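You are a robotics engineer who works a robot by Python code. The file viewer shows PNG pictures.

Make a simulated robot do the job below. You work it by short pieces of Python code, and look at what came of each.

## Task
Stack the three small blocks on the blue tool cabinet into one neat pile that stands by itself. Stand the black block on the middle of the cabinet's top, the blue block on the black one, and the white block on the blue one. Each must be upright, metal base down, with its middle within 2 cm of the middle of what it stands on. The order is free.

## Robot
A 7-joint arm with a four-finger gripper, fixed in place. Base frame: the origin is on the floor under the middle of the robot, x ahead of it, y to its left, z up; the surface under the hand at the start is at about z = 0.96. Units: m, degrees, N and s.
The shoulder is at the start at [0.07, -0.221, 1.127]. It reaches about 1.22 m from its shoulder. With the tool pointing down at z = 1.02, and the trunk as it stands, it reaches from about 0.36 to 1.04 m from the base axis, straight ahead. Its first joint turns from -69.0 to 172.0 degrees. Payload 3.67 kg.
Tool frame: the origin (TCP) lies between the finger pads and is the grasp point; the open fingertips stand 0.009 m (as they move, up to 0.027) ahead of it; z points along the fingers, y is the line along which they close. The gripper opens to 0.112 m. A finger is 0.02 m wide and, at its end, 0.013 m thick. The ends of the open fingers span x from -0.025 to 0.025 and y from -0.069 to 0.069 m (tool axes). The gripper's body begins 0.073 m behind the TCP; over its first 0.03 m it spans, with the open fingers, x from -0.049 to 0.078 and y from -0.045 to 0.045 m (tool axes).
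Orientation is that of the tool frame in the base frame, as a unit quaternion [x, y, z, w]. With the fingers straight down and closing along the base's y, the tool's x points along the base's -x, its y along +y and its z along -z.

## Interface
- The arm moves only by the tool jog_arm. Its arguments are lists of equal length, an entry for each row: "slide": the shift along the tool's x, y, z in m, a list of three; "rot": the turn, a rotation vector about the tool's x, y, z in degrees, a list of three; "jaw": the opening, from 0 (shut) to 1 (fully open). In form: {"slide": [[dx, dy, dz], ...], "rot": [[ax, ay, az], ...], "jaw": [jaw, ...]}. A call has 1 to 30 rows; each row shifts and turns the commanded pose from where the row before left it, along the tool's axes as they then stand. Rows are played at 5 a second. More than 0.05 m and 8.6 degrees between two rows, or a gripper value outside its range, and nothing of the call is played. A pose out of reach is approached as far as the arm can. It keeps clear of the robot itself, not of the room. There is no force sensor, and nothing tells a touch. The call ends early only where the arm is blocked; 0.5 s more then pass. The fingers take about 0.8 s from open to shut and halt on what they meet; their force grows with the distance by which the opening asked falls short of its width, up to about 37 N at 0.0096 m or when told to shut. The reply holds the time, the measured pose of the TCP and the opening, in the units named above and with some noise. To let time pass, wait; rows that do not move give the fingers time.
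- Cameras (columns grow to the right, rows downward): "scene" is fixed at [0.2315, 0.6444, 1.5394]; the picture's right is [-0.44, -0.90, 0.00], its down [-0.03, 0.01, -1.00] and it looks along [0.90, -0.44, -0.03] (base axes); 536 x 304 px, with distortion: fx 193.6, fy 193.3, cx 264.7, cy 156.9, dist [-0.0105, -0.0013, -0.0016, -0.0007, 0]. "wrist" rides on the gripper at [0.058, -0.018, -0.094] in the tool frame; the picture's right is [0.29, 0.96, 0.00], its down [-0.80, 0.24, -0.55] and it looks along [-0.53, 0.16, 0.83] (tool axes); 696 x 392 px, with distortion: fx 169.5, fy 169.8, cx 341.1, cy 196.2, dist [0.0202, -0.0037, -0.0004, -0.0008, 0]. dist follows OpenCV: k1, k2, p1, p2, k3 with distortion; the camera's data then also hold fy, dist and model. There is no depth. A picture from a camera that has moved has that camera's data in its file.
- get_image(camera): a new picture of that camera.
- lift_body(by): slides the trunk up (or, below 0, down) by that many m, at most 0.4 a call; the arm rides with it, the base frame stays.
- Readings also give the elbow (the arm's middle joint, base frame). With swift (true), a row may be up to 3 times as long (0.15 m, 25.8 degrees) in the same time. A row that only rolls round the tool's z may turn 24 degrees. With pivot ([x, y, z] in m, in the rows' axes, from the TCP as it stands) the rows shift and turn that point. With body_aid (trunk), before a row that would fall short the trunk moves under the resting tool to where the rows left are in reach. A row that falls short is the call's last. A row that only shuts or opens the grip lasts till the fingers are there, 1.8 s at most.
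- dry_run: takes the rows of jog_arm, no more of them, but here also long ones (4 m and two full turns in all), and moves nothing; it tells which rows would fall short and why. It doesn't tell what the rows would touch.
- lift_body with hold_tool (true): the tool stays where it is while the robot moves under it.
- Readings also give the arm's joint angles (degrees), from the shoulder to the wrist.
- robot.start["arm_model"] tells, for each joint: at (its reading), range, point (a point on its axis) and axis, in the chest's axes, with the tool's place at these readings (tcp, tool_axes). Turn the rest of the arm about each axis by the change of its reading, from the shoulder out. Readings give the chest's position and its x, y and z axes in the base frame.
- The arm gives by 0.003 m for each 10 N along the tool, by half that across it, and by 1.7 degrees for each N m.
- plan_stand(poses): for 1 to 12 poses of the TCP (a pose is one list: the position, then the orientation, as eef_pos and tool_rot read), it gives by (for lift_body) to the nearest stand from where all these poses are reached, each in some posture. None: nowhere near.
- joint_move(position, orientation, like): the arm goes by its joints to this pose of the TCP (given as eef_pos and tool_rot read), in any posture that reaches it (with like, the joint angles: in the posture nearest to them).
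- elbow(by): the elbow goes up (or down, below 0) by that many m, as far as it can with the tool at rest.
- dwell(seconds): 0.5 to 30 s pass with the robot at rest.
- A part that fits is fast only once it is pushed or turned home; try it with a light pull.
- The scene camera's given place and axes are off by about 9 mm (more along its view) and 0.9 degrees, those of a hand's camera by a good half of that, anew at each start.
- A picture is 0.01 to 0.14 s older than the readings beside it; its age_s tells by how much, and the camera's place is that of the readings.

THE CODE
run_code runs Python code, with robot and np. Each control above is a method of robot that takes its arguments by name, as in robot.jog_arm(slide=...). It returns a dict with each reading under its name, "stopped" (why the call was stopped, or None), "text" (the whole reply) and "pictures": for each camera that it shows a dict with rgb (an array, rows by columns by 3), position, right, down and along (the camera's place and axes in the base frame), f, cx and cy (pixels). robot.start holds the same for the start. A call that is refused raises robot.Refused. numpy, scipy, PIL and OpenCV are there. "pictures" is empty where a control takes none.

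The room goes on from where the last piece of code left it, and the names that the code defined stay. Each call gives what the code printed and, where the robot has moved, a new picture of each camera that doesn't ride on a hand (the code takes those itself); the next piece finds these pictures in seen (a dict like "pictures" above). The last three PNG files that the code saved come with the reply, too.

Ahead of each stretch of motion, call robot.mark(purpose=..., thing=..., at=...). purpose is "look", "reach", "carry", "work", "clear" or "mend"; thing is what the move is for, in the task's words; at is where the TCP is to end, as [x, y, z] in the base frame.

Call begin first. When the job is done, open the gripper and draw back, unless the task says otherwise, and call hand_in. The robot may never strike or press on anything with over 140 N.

Request:
begin()

```text
The code runs in /workdir/runs/start0.
time_s: 0.0
eef_pos: [0.7178, -0.1516, 1.2327]
tool_rot: [0.0, 1.0, -0.001, 0.0]
opening: 0.112
joint angles: [162.1, -2.6, 5.0, 95.3, 1.0, -66.6, 5.2]
elbow: [0.2651, -0.1936, 1.6103]
trunk travel left (down, up): [-0.575, 0.265]
chest position: [0.0002, -0.0003, 1.1269]
chest axes: [[1.0, 0.0, -0.0002], [0.0, 1.0, 0.0002], [0.0002, -0.0002, 1.0]]
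at 0 s; pictures: scene
```

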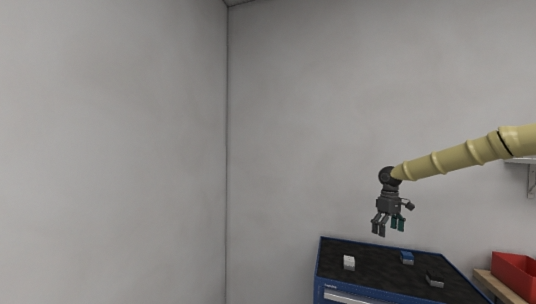

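```python
from PIL import Image
import cv2
print(robot.start.keys())
print(robot.start['arm_model'])
s=robot.get_image(camera='scene'); w=robot.get_image(camera='wrist')
print(s['text']); print(w['text'])
S=s['pictures']['scene']; W=w['pictures']['wrist']
for P in (S,W): print({k:v for k,v in P.items() if k!='rgb'})
Image.fromarray(S['rgb'][200:304,300:536]).resize((236*6,104*6),Image.BICUBIC).save('s.png')
Image.fromarray(W['rgb']).resize((696*2,392*2),Image.BICUBIC).save('w.png')
```

```text
dict_keys(['stopped', 'text', 'time_s', 'eef_pos', 'tool_rot', 'opening', 'joint angles', 'elbow', 'trunk travel left (down, up)', 'chest position', 'chest axes', 'pictures', 'arm_model'])
{'at': [162.07, -2.62, 5.03, 95.28, 1.02, -66.63, 5.18], 'range': [[-66.0, 170.0], [-23.0, 147.0], [-147.0, 147.0], [2.0, 144.0], [-164.0, 164.0], [-115.0, 115.0], [-172.0, 172.0]], 'point': [[0.0698, -0.1359, 0.0001], [0.0698, -0.2212, 0.0001], [0.1178, -0.214, 0.1484], [0.2643, -0.1941, 0.483], [0.4191, -0.1794, 0.4557], [0.7175, -0.1524, 0.3263], [0.7175, -0.1524, 0.2713]], 'axis': [[0.0, -1.0, 0.0002], [0.9515, -0.0001, -0.3077], [0.3074, 0.0459, 0.9505], [-0.0974, 0.9951, -0.0166], [0.9143, 0.0829, -0.3965], [0.0904, -0.9959, 0.0002], [0.0001, -0.0002, -1.0]], 'slides': [False, False, False, False, False, False, False], 'tcp': [0.7175, -0.1524, 0.1048], 'tool_axes': [[-1.0, -0.0001, -0.0001], [-0.0001, 1.0, -0.0002], [0.0001, -0.0002, -1.0]]}
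taken
taken
{'position': array([0.2315, 0.6444, 1.5394]), 'right': array([-0.4411, -0.8975,  0.    ]), 'down': array([-0.0283,  0.0139, -0.9995]), 'along': array([ 0.897 , -0.4409, -0.0316]), 'f': 193.6, 'cx': 264.7, 'cy': 156.9, 'fy': 193.3, 'dist': array([-0.0105, -0.0013, -0.0016, -0.0007,  0.    ]), 'model': 'radial', 'age_s': 0.063}
{'position': array([ 0.6603, -0.1716,  1.3245]), 'right': array([-2.881e-01,  9.576e-01,  1.000e-04]), 'down': array([0.797 , 0.2397, 0.5544]), 'along': array([ 0.5309,  0.1599, -0.8323]), 'f': 169.5, 'cx': 341.1, 'cy': 196.2, 'fy': 169.8, 'dist': array([ 0.0202, -0.0037, -0.0004, -0.0008,  0.    ]), 'model': 'radial', 'age_s': 0.027}
at 0 s; pictures: s.png, w.png
```

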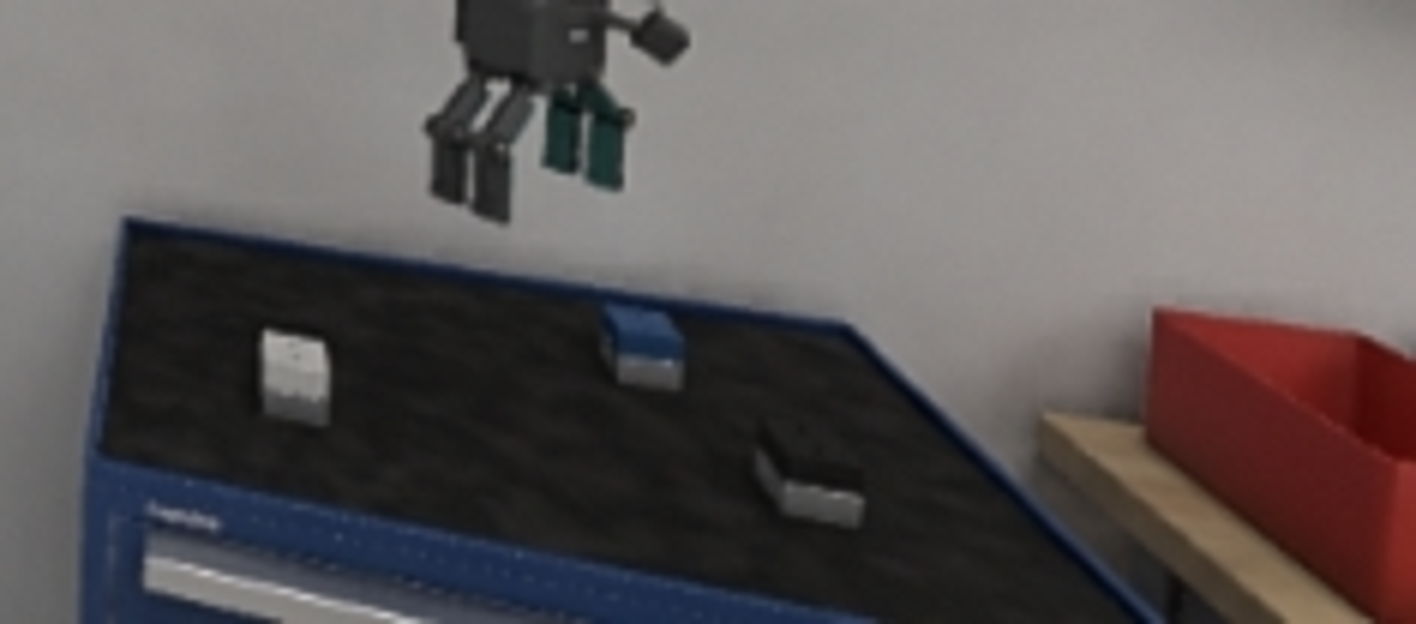

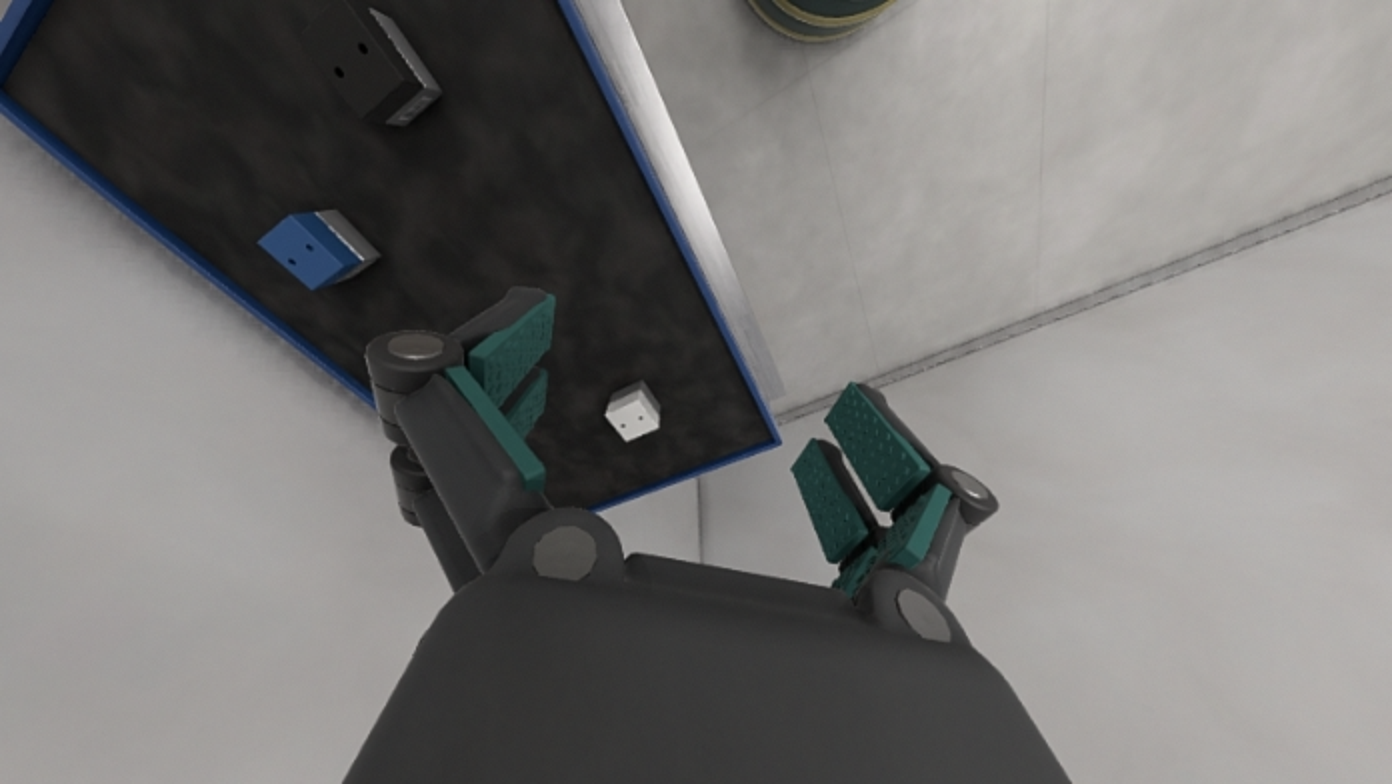

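```python
from scipy.spatial.transform import Rotation as Rot
from scipy.optimize import least_squares
from PIL import ImageDraw
def grab(cam,n=6):
    Ps=[robot.get_image(camera=cam)['pictures'][cam] for i in range(n)]
    P=dict(Ps[0]); P['rgb']=np.mean([p['rgb'].astype(float) for p in Ps],0)
    for k in ('position','right','down','along'): P[k]=np.mean([p[k] for p in Ps],0)
    return P
def KK(P): return np.array([[P['f'],0,P['cx']],[0,P['fy'],P['cy']],[0,0,1.]])
def RR(P): return np.array([P['right'],P['down'],P['along']])
def ray(P,u,v):
    x=cv2.undistortPointsIter(np.array([[[u,v]]],float),KK(P),np.array(P['dist']),None,None,(3,100,1e-9))[0,0]
    d=RR(P).T@np.array([x[0],x[1],1]); return d/np.linalg.norm(d)
def onz(P,u,v,z):
    d=ray(P,u,v); return P['position']+d*(z-P['position'][2])/d[2]
def proj(P,X):
    X=np.atleast_2d(np.array(X,float)); Xc=(X-P['position'])@RR(P).T
    return cv2.projectPoints(Xc,np.zeros(3),np.zeros(3),KK(P),np.array(P['dist']))[0][:,0]
def tri(obs):
    A=np.zeros((3,3));b=np.zeros(3)
    for P,(u,v) in obs:
        d=ray(P,u,v);M=np.eye(3)-np.outer(d,d);A+=M;b+=M@P['position']
    X=np.linalg.solve(A,b)
    return X,[np.round(proj(P,X)[0]-uv,2) for P,uv in obs]
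def crop(P,x0,y0,x1,y1,k,name,gam=0.6,step=10,marks=None):
    a=np.clip(255*(P['rgb'][y0:y1,x0:x1]/255.)**gam,0,255).astype(np.uint8)
    im=Image.fromarray(a).resize(((x1-x0)*k,(y1-y0)*k),Image.BICUBIC); d=ImageDraw.Draw(im)
    for x in range((x0//step+1)*step,x1,step):
        X=(x-x0+.5)*k; d.line([X,0,X,8],fill='yellow'); d.text((X+2,8),str(x),fill='yellow')
    for y in range((y0//step+1)*step,y1,step):
        Y=(y-y0+.5)*k; d.line([0,Y,8,Y],fill='yellow'); d.text((10,Y-5),str(y),fill='yellow')
    if marks is not None:
        for u,v in marks:
            X=(u-x0+.5)*k;Y=(v-y0+.5)*k; d.ellipse([X-2,Y-2,X+2,Y+2],fill='red')
    if name: im.save(name)
    return im
S=grab('scene',10); W0=grab('wrist',10)
crop(S,310,228,500,304,8,'s.png')
crop(W0,110,0,240,155,8,'w1.png')
crop(W0,270,160,400,270,9,'w2.png')
```

```text
at 0 s; pictures: s.png, w1.png, w2.png
```

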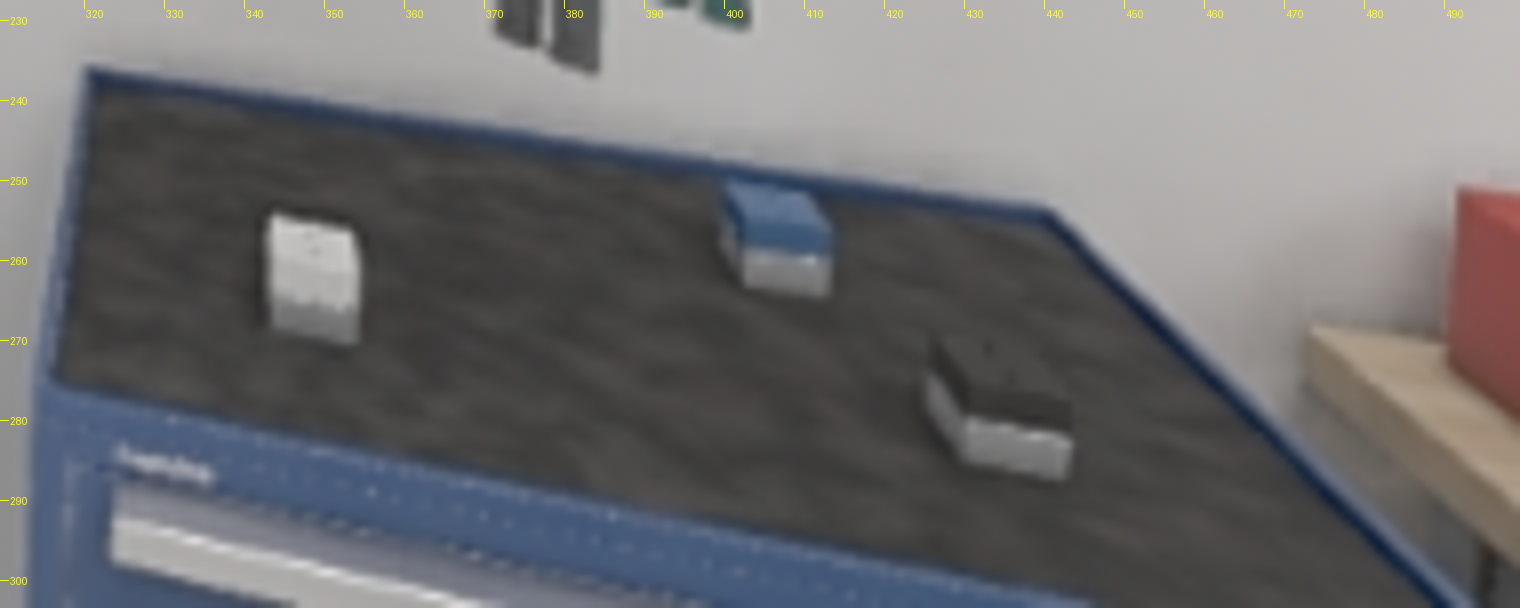

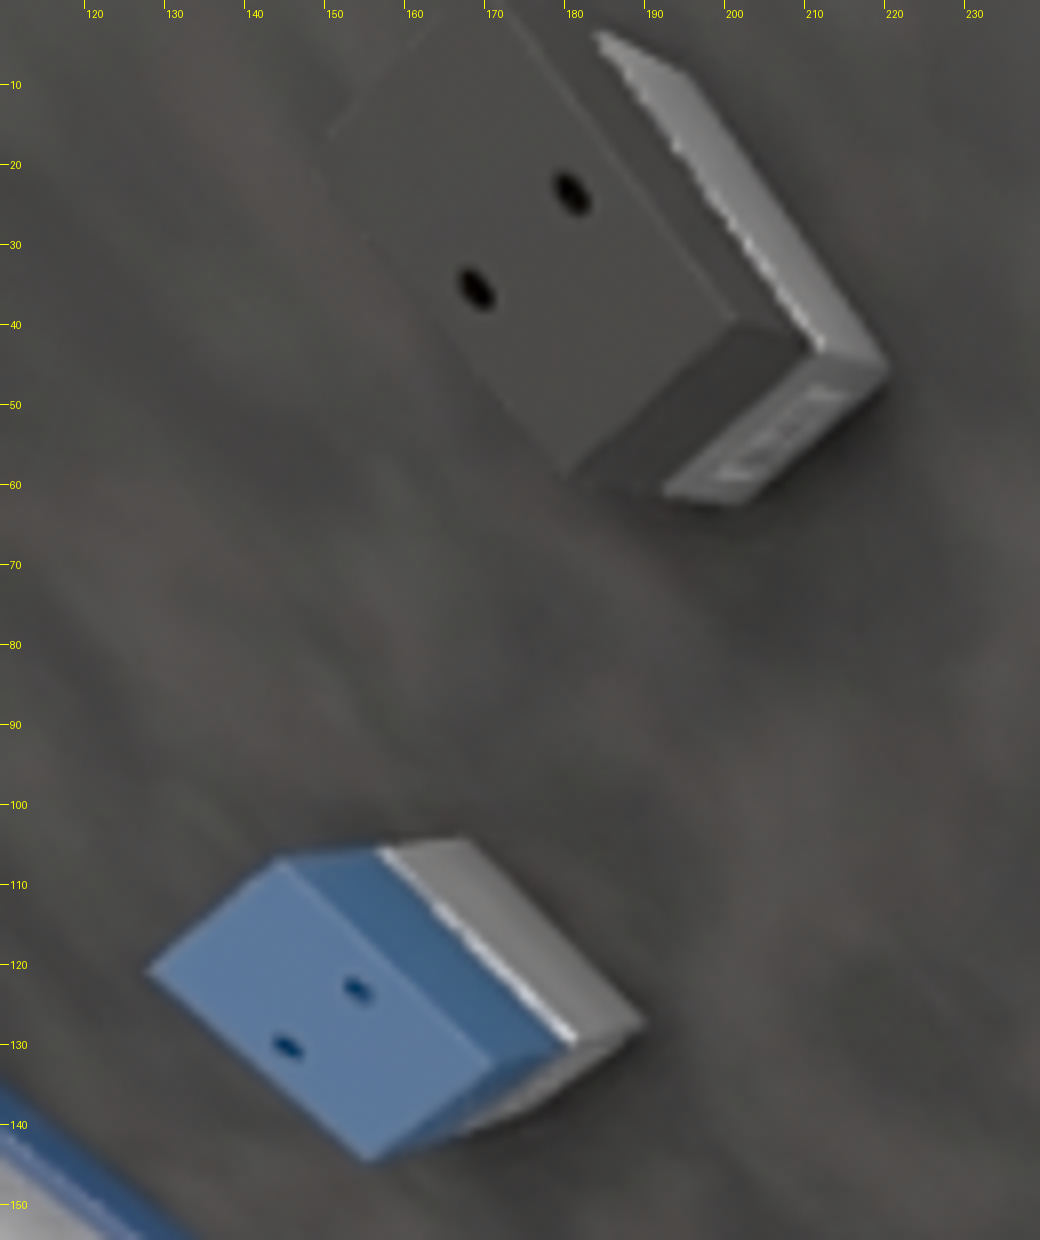

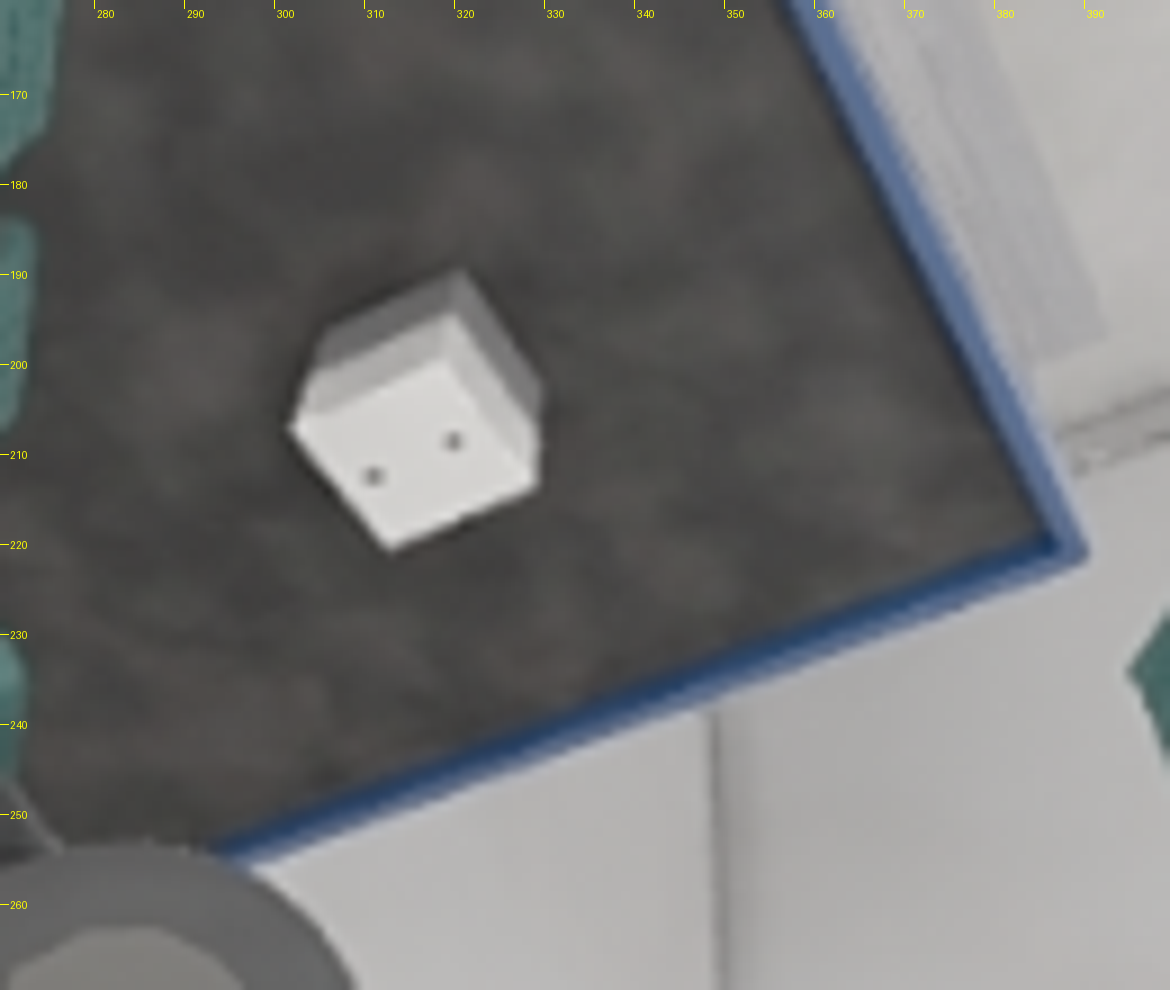

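```python
np.set_printoptions(precision=4,suppress=True)
def c1(X,Y): return (110+X/8-.5, 0+Y/8-.5)
def c2(X,Y): return (270+X/9-.5, 160+Y/9-.5)
def cs(X,Y): return (310+X/8-.5, 228+Y/8-.5)
pairs={'cab front-far':(c2(1090,555),cs(45,378)),
'white top a':(c2(540,487),cs(272,250)),'white top b':(c2(390,552),cs(272,213)),'white top c':(c2(288,428),cs(352,225)),
'white bot':(c2(462,267),cs(358,345)),
'blue bot':(c1(648,1022),cs(742,290)),'blue bot2':(c1(468,836),cs(829,297)),'blue top':(c1(368,1163),cs(724,180)),
'black bot':(c1(890,368),cs(963,465)),'black bot2':(c1(690,75),cs(1069,480)),'black mid':(c1(822,348),cs(966,420))}
for k,(a,b) in pairs.items(): print(k,*tri([(W0,a),(S,b)]))
print('cab scene',[onz(S,*cs(*p),0.972) for p in [(45,378),(86,65),(1052,208),(1470,606),(1090,602)]])
print('cab wrist',[onz(W0,*p,0.972) for p in [c2(1090,555),c2(250,870),c2(820,0)]])
crop(W0,0,0,100,130,8,'w1.png')
crop(W0,240,0,400,160,6,'w2.png')
```

```text
cab front-far [0.919  0.0493 0.9676] [array([-0.03, -2.81]), array([-1.02, -1.64])]
white top a [ 0.9116 -0.1248  1.0035] [array([ 0.11, -3.45]), array([-1.18, -1.53])]
white top b [ 0.9424 -0.1586  1.0054] [array([ 0.26, -3.87]), array([-1.23, -1.7 ])]
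white top c [ 0.9091 -0.1926  1.0046] [array([ 0.13, -4.  ]), array([-1.4 , -1.62])]
white bot [ 0.879  -0.1593  0.9525] [array([-0.09, -4.47]), array([-1.94, -1.97])]
blue bot [ 0.8241 -0.4658  0.9284] [array([-3.11, -5.76]), array([-2.53, -0.91])]
blue bot2 [ 0.7883 -0.4998  0.9312] [array([-4.7 , -6.56]), array([-2.68, -0.59])]
blue top [ 0.8527 -0.4922  0.9866] [array([-3.66, -6.66]), array([-2.57, -1.05])]
black bot [ 0.6644 -0.394   0.9251] [array([-3.96, -7.01]), array([-2.52, -0.25])]
black bot2 [ 0.629  -0.4285  0.9257] [array([-5.51, -8.6 ]), array([-2.58,  0.03])]
black mid [ 0.664  -0.3927  0.9521] [array([-4.84, -8.11]), array([-2.68, -0.2 ])]
cab scene [array([0.9021, 0.0577, 0.972 ]), array([ 1.2073, -0.2488,  0.972 ]), array([ 0.7283, -0.6823,  0.972 ]), array([ 0.4649, -0.4155,  0.972 ]), array([ 0.5501, -0.2639,  0.972 ])]
cab wrist [array([0.925 , 0.0511, 0.972 ]), array([ 1.1501, -0.1728,  0.972 ]), array([ 0.7809, -0.0908,  0.972 ])]
at 0 s; pictures: w1.png, w2.png
```

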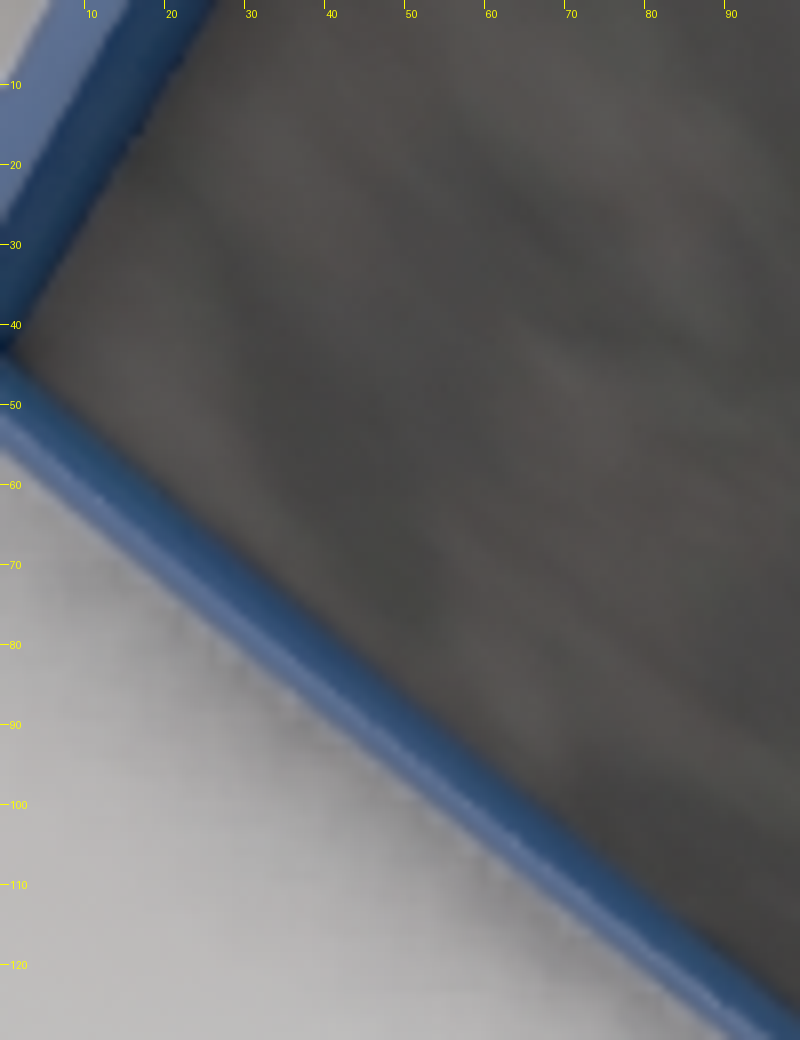

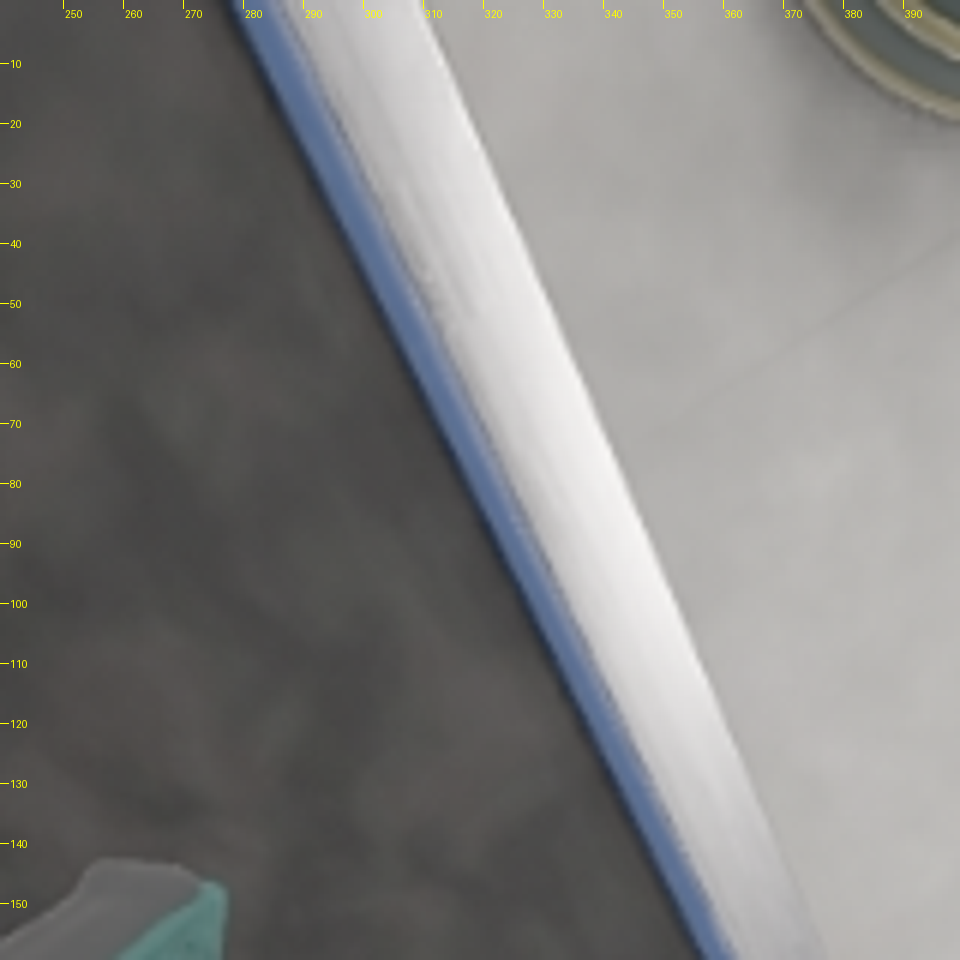

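```python
def w1b(X,Y): return (0+X/8-.5, 0+Y/8-.5)
def w2b(X,Y): return (240+X/6-.5, 0+Y/6-.5)
par0=dict(cab=[0.83,-0.32,0.77,0.66,0.42,0.96,0.012,0.008], # x,y,yaw,L,D,zmat,rim h,rim w
 black=[0.66,-0.42,0.77,0.05,0.05,0.05],blue=[0.81,-0.48,0.77,0.05,0.05,0.05],white=[0.91,-0.16,0.77,0.05,0.05,0.05],
 scene=[0]*6,wrist=[0]*6)
def pack(p): return np.concatenate([np.array(p[k],float) for k in p])
def unpack(x,like):
    o={};i=0
    for k in like: n=len(like[k]); o[k]=x[i:i+n]; i+=n
    return o
def corr(P,p,cam):
    e=np.array(p[cam]); R=RR(P); Q=dict(P)
    Q['position']=P['position']+R.T@e[:3]
    R2=Rot.from_rotvec(e[3:]).as_matrix()@R
    Q['right'],Q['down'],Q['along']=R2
    return Q
def pt(p,name,su,sv,lev):
    if name=='cab':
        x,y,a,L,D,z,h,w=p['cab']
        ins={'ot':0,'it':w,'ib':w}[lev]; zz=z if lev=='ib' else z+h
        u=su*(L/2-ins); v=sv*(D/2-ins)
    else:
        x,y,a,L,D,h=p[name][:6]; zz=p['cab'][5]+lev*h+BASE(p,name); u=su*L/2; v=sv*D/2
    return np.array([x+u*np.cos(a)-v*np.sin(a),y+u*np.sin(a)+v*np.cos(a),zz])
def BASE(p,name): return 0
views={'S':(S,'scene'),'W0':(W0,'wrist')}
obs=[];lobs=[]
def add(v,f,name,lst,sig=0.5):
    for (su,sv,lev,X,Y) in lst: obs.append((v,name,su,sv,lev,np.array(f(X,Y)),sig))
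add('W0',c1,'black',[(1,1,0,890,368),(-1,1,0,690,75),(1,-1,0,742,505),(1,1,1,738,318),(1,-1,1,568,478),(-1,-1,1,315,152)])
add('S',cs,'black',[(1,1,0,963,465),(-1,1,0,1069,480),(1,-1,1,932,335)])
add('W0',c1,'blue',[(1,1,0,648,1022),(-1,1,0,468,836),(1,1,1,497,1063),(-1,1,1,283,859),(-1,-1,1,145,971),(1,-1,1,368,1163)])
add('S',cs,'blue',[(1,1,0,742,290),(-1,1,0,829,297),(1,-1,1,724,180),(-1,-1,1,808,187),(-1,1,1,833,224)])
add('W0',c2,'white',[(1,1,1,540,487),(1,-1,1,390,552),(-1,-1,1,288,428),(-1,1,1,440,360),(-1,1,0,462,267),(1,1,0,545,390),(-1,-1,0,325,328)])
add('S',cs,'white',[(1,1,1,270,250),(1,-1,1,272,213),(-1,-1,1,352,225),(-1,1,0,358,345),(1,1,0,272,330)])
add('W0',c2,'cab',[(1,1,'ot',1090,555)]); add('W0',w1b,'cab',[(-1,-1,'ib',12,355)])
add('S',cs,'cab',[(1,-1,'ot',84,65),(-1,-1,'ot',1052,207),(1,1,'it',55,380)],0.7)
def addl(v,f,name,A,B,lst,sig=0.5):
    for X,Y in lst: lobs.append((v,name,A,B,np.array(f(X,Y)),sig))
FR=((1,1),(-1,1));BK=((1,-1),(-1,-1));FAR=((1,1),(1,-1));NE=((-1,1),(-1,-1))
def E(e,l): return e[0]+(l,),e[1]+(l,)
addl('W0',w2b,'cab',*E(FR,'ot'),[(271,0),(738,958)]); addl('W0',w2b,'cab',*E(FR,'it'),[(232,0),(706,958)])
addl('W0',c2,'cab',*E(FAR,'ot'),[(252,869)]); addl('W0',c2,'cab',*E(FAR,'ib'),[(205,850),(1040,535)])
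addl('W0',w1b,'cab',*E(BK,'ot'),[(0,450),(742,1038)]); addl('W0',w1b,'cab',*E(BK,'ib'),[(798,998)])
addl('W0',w1b,'cab',*E(NE,'ot'),[(50,0),(0,85)]);addl('W0',w1b,'cab',*E(NE,'it'),[(128,0),(0,225)]); addl('W0',w1b,'cab',*E(NE,'ib'),[(218,0)])
addl('S',cs,'cab',*E(NE,'ot'),[(1478,606)],0.7);addl('S',cs,'cab',*E(FR,'it'),[(1090,601)],0.7)
def res(x,like):
    p=unpack(x,like); V={k:corr(P,p,c) for k,(P,c) in views.items()}; r=[]
    for v,n,su,sv,l,uv,sg in obs: r+=list((proj(V[v],pt(p,n,su,sv,l))[0]-uv)/sg)
    for v,n,A,B,uv,sg in lobs:
        Q=V[v]; nn=np.cross(pt(p,n,*A)-Q['position'],pt(p,n,*B)-Q['position']); nn/=np.linalg.norm(nn)
        d=ray(Q,*uv); nc=RR(Q)@nn; dc=RR(Q)@d
        r.append((nc@dc)/dc[2]/np.linalg.norm(nc[:2])*Q['f']/sg)
    r+=list(p['scene'][:3]/np.array([.005,.005,.009]))+list(p['scene'][3:]/np.radians(.6))
    r+=list(p['wrist'][:3]/np.array([.003,.003,.005]))+list(p['wrist'][3:]/np.radians(.35))
    r.append((p['cab'][5]-0.96)/0.006)
    return np.array(r)
def fit(p0):
    o=least_squares(res,pack(p0),args=(p0,),x_scale=0.01,loss='soft_l1')
    p=unpack(o.x,p0); sd=unpack(np.sqrt(np.diag(np.linalg.pinv(o.jac.T@o.jac))),p0)
    for k in p: print(k,p[k],'\n     +-',sd[k])
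    print('rms',np.sqrt(np.mean(o.fun**2)),'max',np.abs(o.fun).max())
    return p,o
p,o=fit(par0)
print(np.round(o.fun,1))
```

```text
cab [ 0.8471 -0.3345  0.7833  0.6644  0.4461  0.9569  0.0107  0.008 ] 
     +- [0.0049 0.0054 0.0064 0.0088 0.0067 0.0055 0.0005 0.0004]
black [ 0.6677 -0.4054  0.7769  0.0459  0.0455  0.046 ] 
     +- [0.0046 0.0054 0.012  0.0009 0.0011 0.0011]
blue [ 0.8208 -0.4765  0.7778  0.0465  0.0479  0.0463] 
     +- [0.005  0.0062 0.0132 0.0009 0.0015 0.0012]
white [ 0.9198 -0.1573  0.7778  0.0486  0.0472  0.0485] 
     +- [0.0049 0.0038 0.0175 0.0012 0.0013 0.0016]
scene [-0.0021 -0.0006  0.0216  0.0033  0.0101  0.0128] 
     +- [0.0053 0.0046 0.0142 0.0053 0.0066 0.0045]
wrist [ 0.0001 -0.0007 -0.0036 -0.0023 -0.0005  0.0017] 
     +- [0.003  0.003  0.0052 0.0044 0.0045 0.0053]
rms 0.7028461356580954 max 2.620435207594369
[ 0.8  0.1 -0.2 -0.2 -0.2 -1.4  0.3  0.6  0.7 -1.2 -1.   1.2  0.3 -1.3
 -0.6 -0.3  0.3 -0.8  0.3 -0.1  0.1 -0.   0.1  0.6 -0.7 -0.2  0.5  0.2
 -0.5 -0.   0.7 -1.4 -0.   0.3  0.3  0.1 -0.6  1.4 -0.1  1.2 -0.7  0.9
  0.1  0.   0.3  0.3  0.4  0.2 -0.2 -0.9  0.3 -0.7 -0.7 -0.   0.8  0.5
 -0.5  0.2  0.   0.8 -0.5 -0.1 -0.4 -0.5  2.6  0.1 -0.2 -0.3  0.3  0.1
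  0.9 -0.1 -0.9  0.3  0.2  1.5  0.  -0.7  0.1 -0.4 -0.5 -1.2  0.5  1.5
 -0.6  0.3 -0.   0.2  0.4  0.3  0.7 -0.4 -0.1  2.4  0.3  1.   1.2  0.
 -0.2 -0.7 -0.4 -0.1  0.3 -0.5]
at 0 s; pictures: none, as the robot has not moved
```

```python
def Rdown(yaw): # tool y along base direction yaw (rad), fingers down
    y=np.array([np.cos(yaw),np.sin(yaw),0]); z=np.array([0,0,-1.]); return Rot.from_matrix(np.c_[np.cross(y,z),y,z])
cmd=dict(p=np.array([0.7178,-0.1521,1.2322]),R=Rdown(np.pi/2),jaw=1.0)
def path(wps,R1=None,jaw1=None,vmax=0.04,acc=0.014,rad=0.04,rot_span=(0,1),jaw_span=(0,1),vend=None):
    pts=[cmd['p']]+[np.array(w,float) for w in wps]
    dense=[pts[0]]
    for i in range(1,len(pts)-1):
        a,b,c=pts[i-1],pts[i],pts[i+1]; la=np.linalg.norm(b-a); lc=np.linalg.norm(c-b)
        ra=min(rad,la*(0.5 if i>1 else 0.7)); rc=min(rad,lc*(0.5 if i<len(pts)-2 else 0.7))
        A=b+(a-b)/la*ra; C=b+(c-b)/lc*rc
        dense+= [(1-t)**2*A+2*t*(1-t)*b+t*t*C for t in np.linspace(0,1,20)]
    dense.append(pts[-1]); dense=np.array(dense)
    s=np.r_[0,np.cumsum(np.linalg.norm(np.diff(dense,axis=0),axis=1))]; L=s[-1]
    dec=acc if vend is None else vend
    R1=cmd['R'] if R1 is None else R1; jaw1=cmd['jaw'] if jaw1 is None else jaw1
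    rv=(cmd['R'].inv()*R1).as_rotvec()
    for n in range(1,31):
        v=np.array([min(vmax,acc*(i+.7),dec*(n-i-.3)) for i in range(n)])
        if v.sum()>=L and np.degrees(np.linalg.norm(rv))*v.max()/v.sum()/(rot_span[1]-rot_span[0])<8.3: break
    f=np.cumsum(v)/v.sum()
    sp=lambda t,a:np.clip((t-a[0])/(a[1]-a[0]),0,1)
    poses=[(np.array([np.interp(t*L,s,dense[:,k]) for k in range(3)]),cmd['R']*Rot.from_rotvec(rv*sp(t,rot_span)),cmd['jaw']+(jaw1-cmd['jaw'])*sp(t,jaw_span)) for t in f]
    return poses
def rows(poses):
    p0,R0=cmd['p'],cmd['R']; o=dict(slide=[],rot=[],jaw=[])
    for p1,R1,j in poses:
        o['slide'].append(R0.inv().apply(p1-p0).tolist()); o['rot'].append(np.degrees((R0.inv()*R1).as_rotvec()).tolist()); o['jaw'].append(float(j)); p0,R0=p1,R1
    return o
def go(poses):
    r=robot.jog_arm(**rows(poses)); cmd['p'],cmd['R'],cmd['jaw']=poses[-1]
    print(r['text']); print('rows',len(poses),'pos err',np.array(r['eef_pos'])-cmd['p'],'rot err',np.degrees((Rot.from_quat(r['tool_rot'])*cmd['R'].inv()).as_rotvec()))
    return r
yaw=0.779
ps=path([[0.668,-0.405,1.085]],Rdown(yaw))
print(len(ps)); print(robot.dry_run(**rows(ps))['text'])
R=Rdown(yaw)
allp=[(np.array(q),R,1.0) for q in [[0.668,-0.405,1.085],[0.668,-0.405,0.99],[0.846,-0.334,1.03],[0.846,-0.334,0.99],[0.82,-0.476,1.08],[0.82,-0.476,.99],[0.846,-0.334,1.08],[0.92,-0.157,1.1],[0.92,-0.157,0.99],[0.846,-0.334,1.13],[0.846,-0.334,1.22]]]
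print(robot.dry_run(**rows(allp))['text'])
```

```text
10
every row is in reach
every row is in reach
at 0 s; pictures: scene
```

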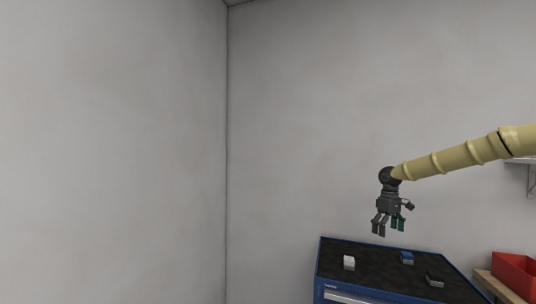

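```python
robot.mark(purpose='reach',thing='black block',at=[0.668,-0.405,0.99])
r=go(ps)
W1=grab('wrist',8); S1=grab('scene',6)
views['W1']=(W1,'wrist')
def corners(p,n): return [pt(p,n,a,b,l) for a in(1,-1) for b in (1,-1) for l in ((0,1) if n!='cab' else ('ot','ib'))]
def allmarks(P,p,cam='wrist'):
    Q=corr(P,p,cam); X=np.array(sum([corners(p,n) for n in ('black','blue','white','cab')],[]))
    Xc=(X-Q['position'])@RR(Q).T; ok=(Xc[:,2]>0.02)&(np.hypot(Xc[:,0],Xc[:,1])<2.6*Xc[:,2])
    return proj(Q,X[ok])
crop(W1,0,0,696,392,2,'w.png',step=50,marks=allmarks(W1,p))
```

```text
time_s: 2.6
eef_pos: [0.6672, -0.407, 1.0833]
tool_rot: [0.386, 0.923, 0.002, 0.001]
opening: 0.112
joint angles: [156.8, 3.3, -18.8, 107.7, 6.0, -49.3, 22.9]
elbow: [0.3068, -0.2634, 1.592]
joints allow a turn about the tool's z of: [80.0, -250.0]
trunk travel left (down, up): [-0.575, 0.265]
chest position: [-0.0002, -0.0004, 1.1269]
chest axes: [[1.0, 0.0, 0.0002], [0.0, 1.0, 0.0003], [-0.0002, -0.0003, 1.0]]
rows 10 pos err [-0.0008 -0.002  -0.0017] rot err [ 0.1672 -0.194  -0.0229]
at 3 s; pictures: scene, w.png
```

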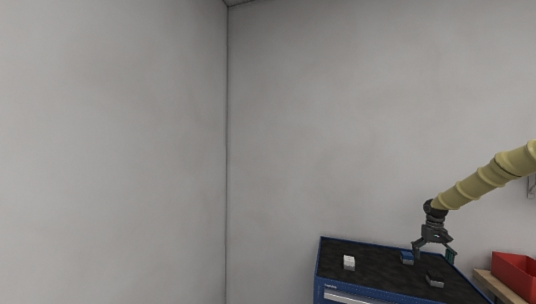

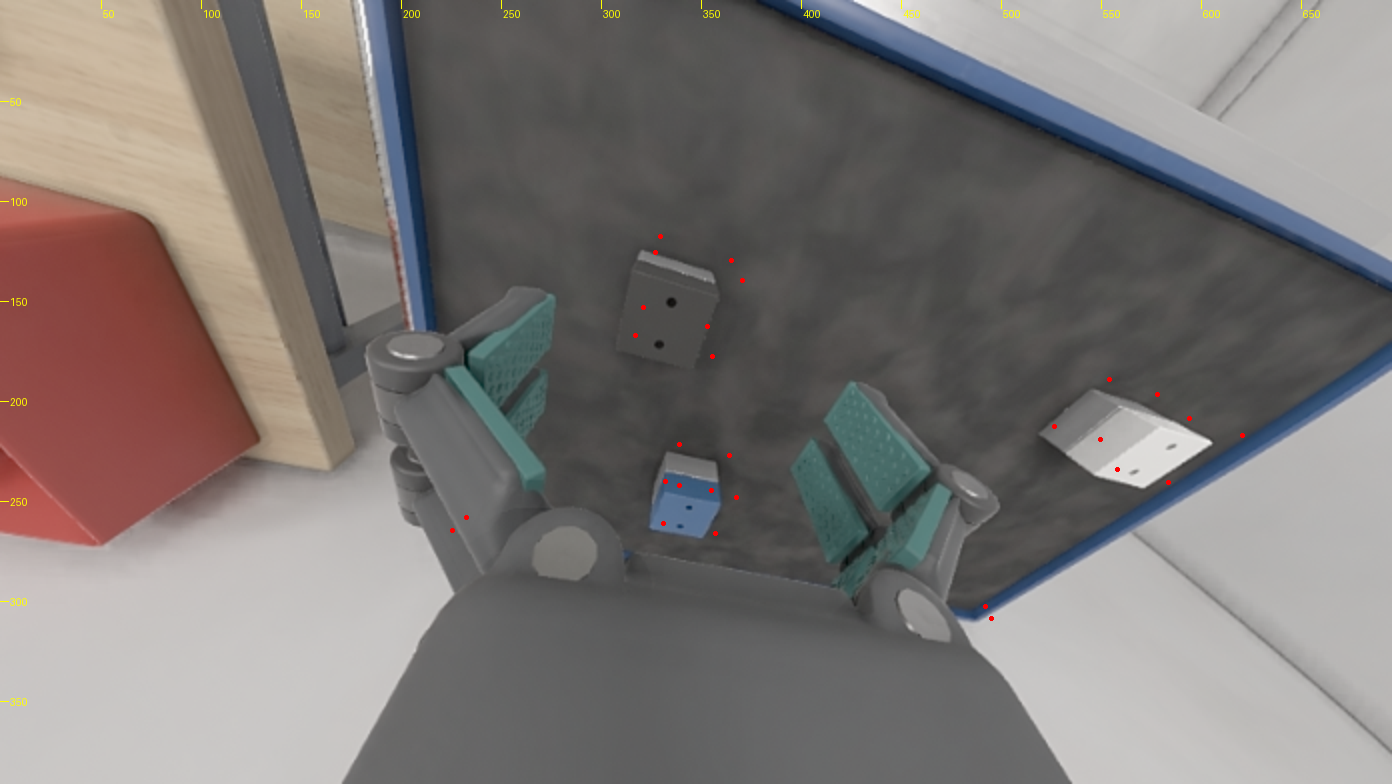

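```python
crop(W1,295,115,375,280,7,'a.png',gam=0.55)
crop(W1,470,170,696,320,6,'b.png')
crop(W1,160,0,696,180,3,'c.png',step=20)
```

```text
at 3 s; pictures: a.png, b.png, c.png
```

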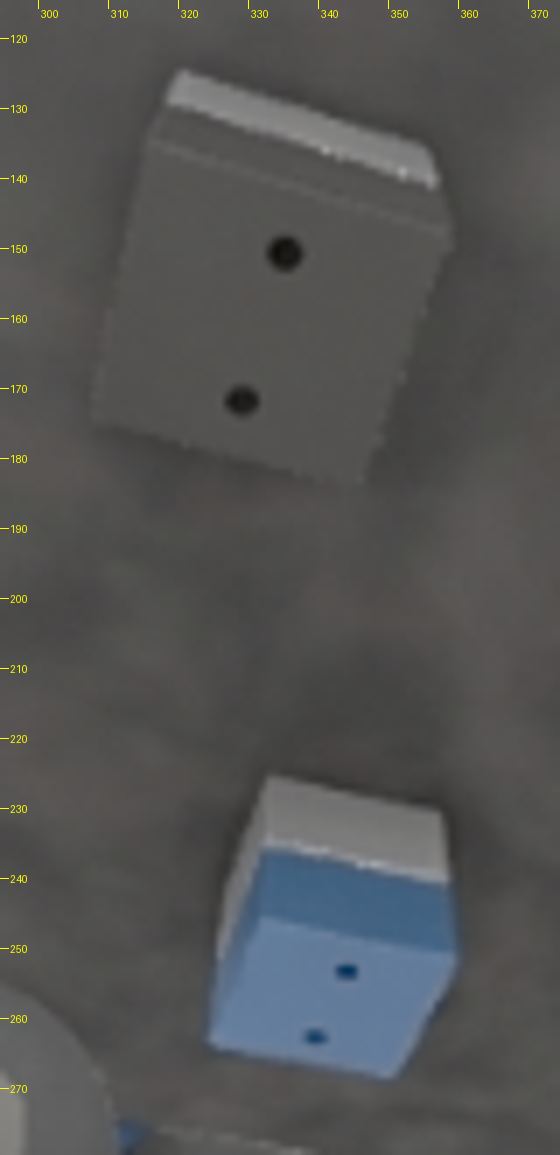

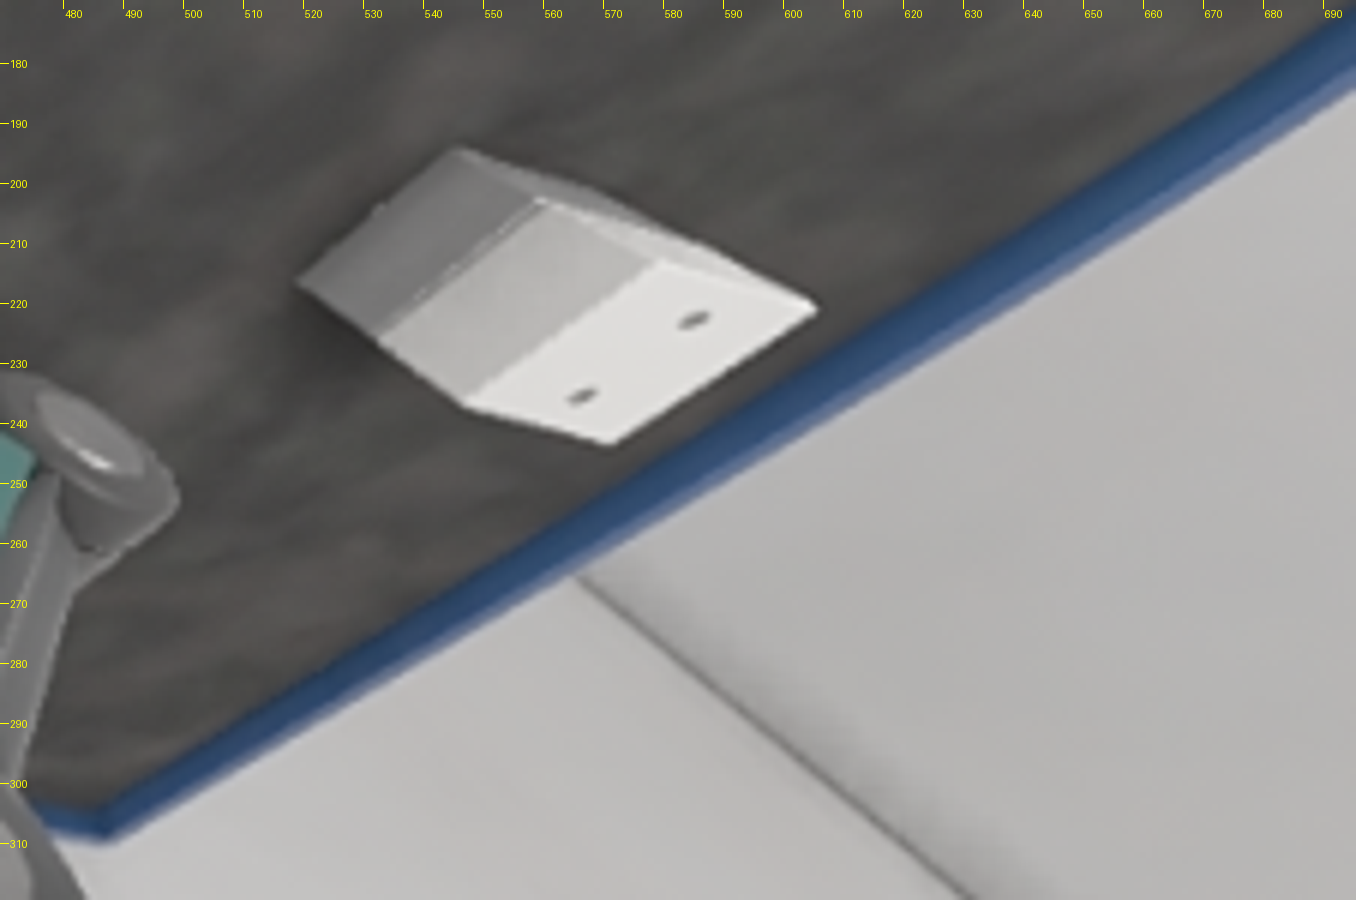

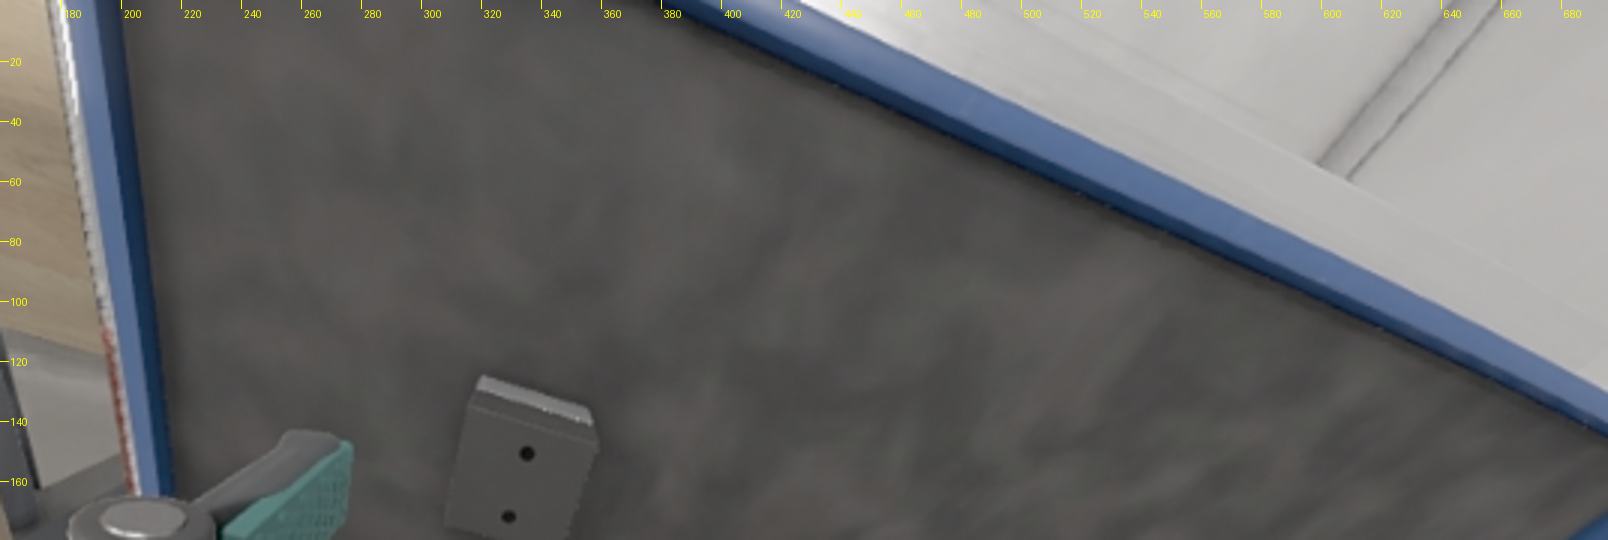

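```python
def cf(x0,y0,k): return lambda X,Y:(x0+X/k-.5,y0+Y/k-.5)
fa,fb,fc=cf(295,115,7),cf(470,170,6),cf(160,0,3)
add('W1',fa,'black',[(-1,1,0,179,68),(1,1,0,428,145),(-1,1,1,148,140),(1,1,1,455,234),(-1,-1,1,91,421),(1,-1,1,363,487)])
add('W1',fa,'blue',[(-1,1,0,268,773),(1,1,0,442,811),(-1,1,1,260,916),(1,1,1,459,957),(-1,-1,1,206,1046),(1,-1,1,394,1079)])
add('W1',fb,'white',[(-1,1,0,457,146),(-1,-1,0,295,282),(-1,1,1,660,259),(1,1,1,821,308),(1,-1,1,611,446),(-1,-1,1,463,406)],0.7)
add('W1',fb,'cab',[(1,-1,'ot',108,846),(1,-1,'ib',100,808)],0.7)
addl('W1',fb,'cab',*E(FAR,'ot'),[(1354,92),(575,570)],0.7); addl('W1',fb,'cab',*E(FAR,'ib'),[(1350,5)],0.7)
addl('W1',fc,'cab',*E(FR,'ot'),[(797,0),(1606,393)],0.7); addl('W1',fc,'cab',*E(FR,'it'),[(722,0),(1606,426)],0.7)
addl('W1',fc,'cab',*E(NE,'ot'),[(73,0),(141,493)],0.7);addl('W1',fc,'cab',*E(NE,'it'),[(101,0),(160,493)],0.7);addl('W1',fc,'cab',*E(NE,'ib'),[(122,0),(175,493)],0.7)
p,o=fit(p)
print(np.round(o.fun,1))
crop(W1,0,0,696,392,2,'w.png',step=50,marks=allmarks(W1,p))
```

```text
cab [ 0.8337 -0.3432  0.7806  0.6654  0.4482  0.9599  0.0104  0.0078] 
     +- [0.003  0.003  0.0061 0.0043 0.0035 0.0051 0.0004 0.0004]
black [ 0.6536 -0.4136  0.7885  0.0465  0.046   0.0474] 
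     +- [0.0024 0.0022 0.0091 0.0005 0.0007 0.0009]
blue [ 0.8069 -0.4848  0.7808  0.047   0.0483  0.0462] 
     +- [0.0036 0.0031 0.0106 0.0006 0.001  0.0008]
white [ 0.906  -0.1637  0.7795  0.0482  0.0473  0.0471] 
     +- [0.0032 0.0031 0.0129 0.0009 0.0007 0.0008]
scene [ 0.0006 -0.0007  0.0146  0.0035  0.0039  0.0184] 
     +- [0.0043 0.0045 0.0077 0.0052 0.0058 0.004 ]
wrist [-0.0023 -0.0122 -0.0158 -0.0028 -0.0005  0.0041] 
     +- [0.0016 0.0035 0.0041 0.0021 0.0034 0.0051]
rms 0.9119647601565444 max 4.060177261770429
[ 1.3  0.3 -0.6 -0.4  0.4 -0.4 -0.4  0.4  0.1 -0.2 -2.9  1.6  0.6 -1.2
 -0.2 -0.3  0.2 -1.5  0.5 -0.1  0.  -0.4  0.5  0.5 -0.7 -0.6  0.5 -0.
 -0.3  0.1  0.6 -1.4 -0.1  0.4  0.   0.1 -0.8  1.4 -0.1  1.3 -0.5  0.5
  0.4 -0.4  1.   0.1  1.   0.1  0.2 -0.3  0.5 -0.3 -0.2  0.6  1.1  0.9
 -0.4  0.6 -0.   1.2 -0.5 -0.2 -0.2 -0.6  1.1  1.  -0.9 -1.4  0.3 -0.3
  0.4  0.1 -0.5 -0.1  0.6  0.9  0.5  0.9  0.  -0.6 -0.5 -1.4  0.3 -1.1
 -0.3 -0.   0.1  0.  -0.1  0.2  0.   0.4 -0.2  0.1  0.7  0.  -0.8  0.1
 -2.4 -0.2 -1.  -0.4  0.6  0.5  0.1  0.3  0.   0.  -0.6  0.1  1.   0.3
 -1.5  0.6  0.5  2.8 -0.1  0.4 -0.5 -0.8 -0.  -2.1  0.4  1.8  0.1  0.8
  0.1 -0.2 -0.1  0.5  0.6 -0.4  0.5 -0.2 -1.3 -0.3  3.  -1.1 -1.2  1.2
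 -0.7  1.1  0.5  1.2  0.1 -0.1  1.6  0.3  0.4  1.8 -0.8 -4.1 -3.2 -0.5
 -0.1  0.7 -0. ]
at 3 s; pictures: w.png
```

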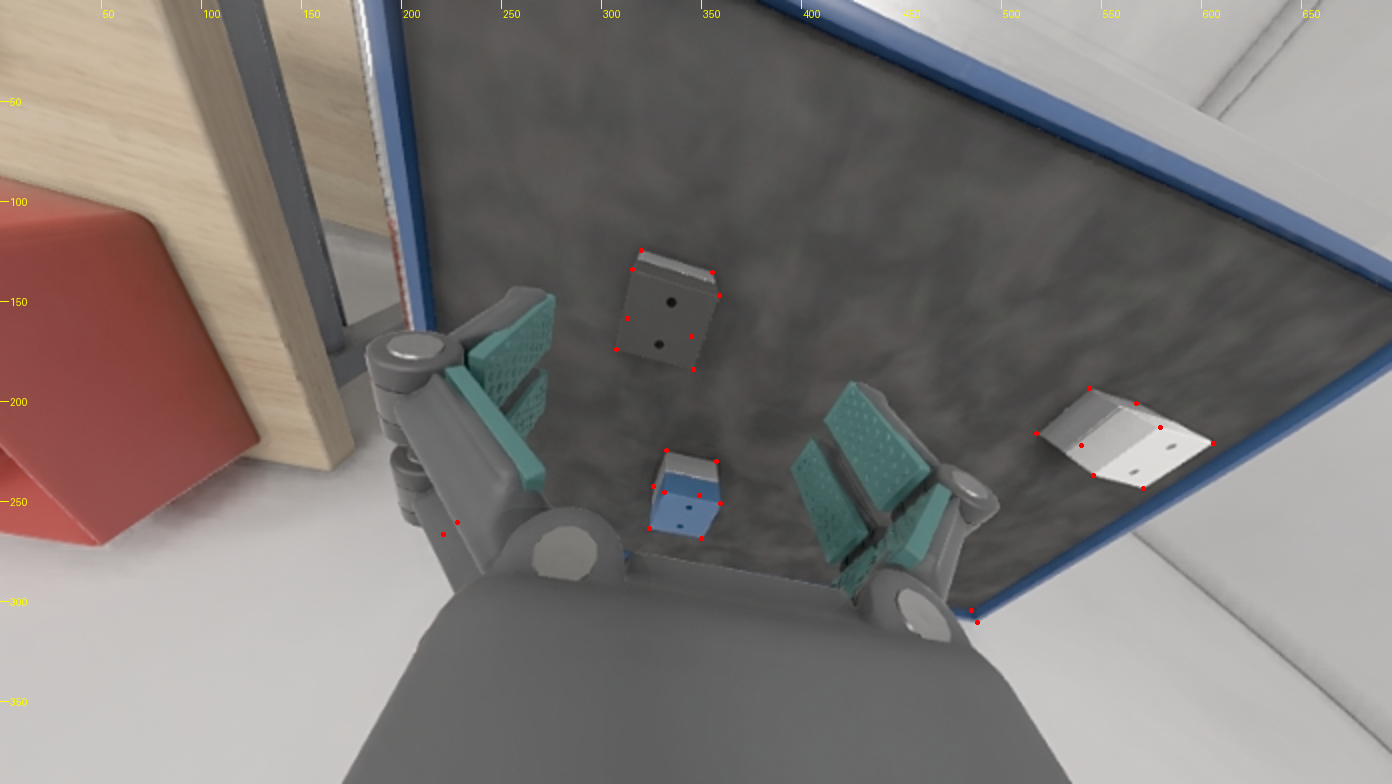

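```python
print({k:v for k,v in W1.items() if k!='rgb'})
Rt=Rot.from_quat(r['tool_rot']); pt1=np.array(r['eef_pos'])
print(Rt.inv().apply(W1['position']-pt1), Rt.inv().apply(RR(W1)))
tips=np.array([[x,y,0.009] for x in (-.025,-.005,.005,.025) for y in (-.056,.056)])
X=pt1+Rt.apply(tips)
m0=proj(W1,X); m1=proj(corr(W1,p,'wrist'),X)
print(np.c_[tips,m0,m1])
crop(W1,215,130,295,250,8,'a.png',marks=m0)
crop(W1,385,180,485,300,8,'b.png',marks=m0)
crop(S1,395,205,470,295,10,'c.png',marks=proj(corr(S1,p,'scene'),X))
```

```text
{'position': array([ 0.6133, -0.3783,  1.178 ]), 'right': array([0.48  , 0.8773, 0.0028]), 'down': array([ 0.7296, -0.401 ,  0.5539]), 'along': array([ 0.4871, -0.2638, -0.8325]), 'f': 169.5, 'cx': 341.1, 'cy': 196.2, 'fy': 169.8, 'dist': array([ 0.0202, -0.0037, -0.0004, -0.0008,  0.    ]), 'model': 'radial', 'age_s': 0.029}
[ 0.0583 -0.0178 -0.0948] [[ 0.2875  0.9578  0.0014]
 [-0.798   0.2403 -0.5526]
 [-0.5296  0.1578  0.8334]]
[[ -0.025   -0.056    0.009  258.467  196.051  270.5092 211.0525]
 [ -0.025    0.056    0.009  397.0805 228.2652 393.7725 238.8937]
 [ -0.005   -0.056    0.009  259.3532 172.1246 272.4258 191.2834]
 [ -0.005    0.056    0.009  409.0284 210.2198 404.2545 223.5143]
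 [  0.005   -0.056    0.009  259.8329 158.391  273.4887 180.1423]
 [  0.005    0.056    0.009  415.7757 200.0562 410.0914 214.9709]
 [  0.025   -0.056    0.009  260.8753 126.3555 275.8667 154.7311]
 [  0.025    0.056    0.009  431.2023 176.8862 423.2151 195.8137]]
at 3 s; pictures: a.png, b.png, c.png
```

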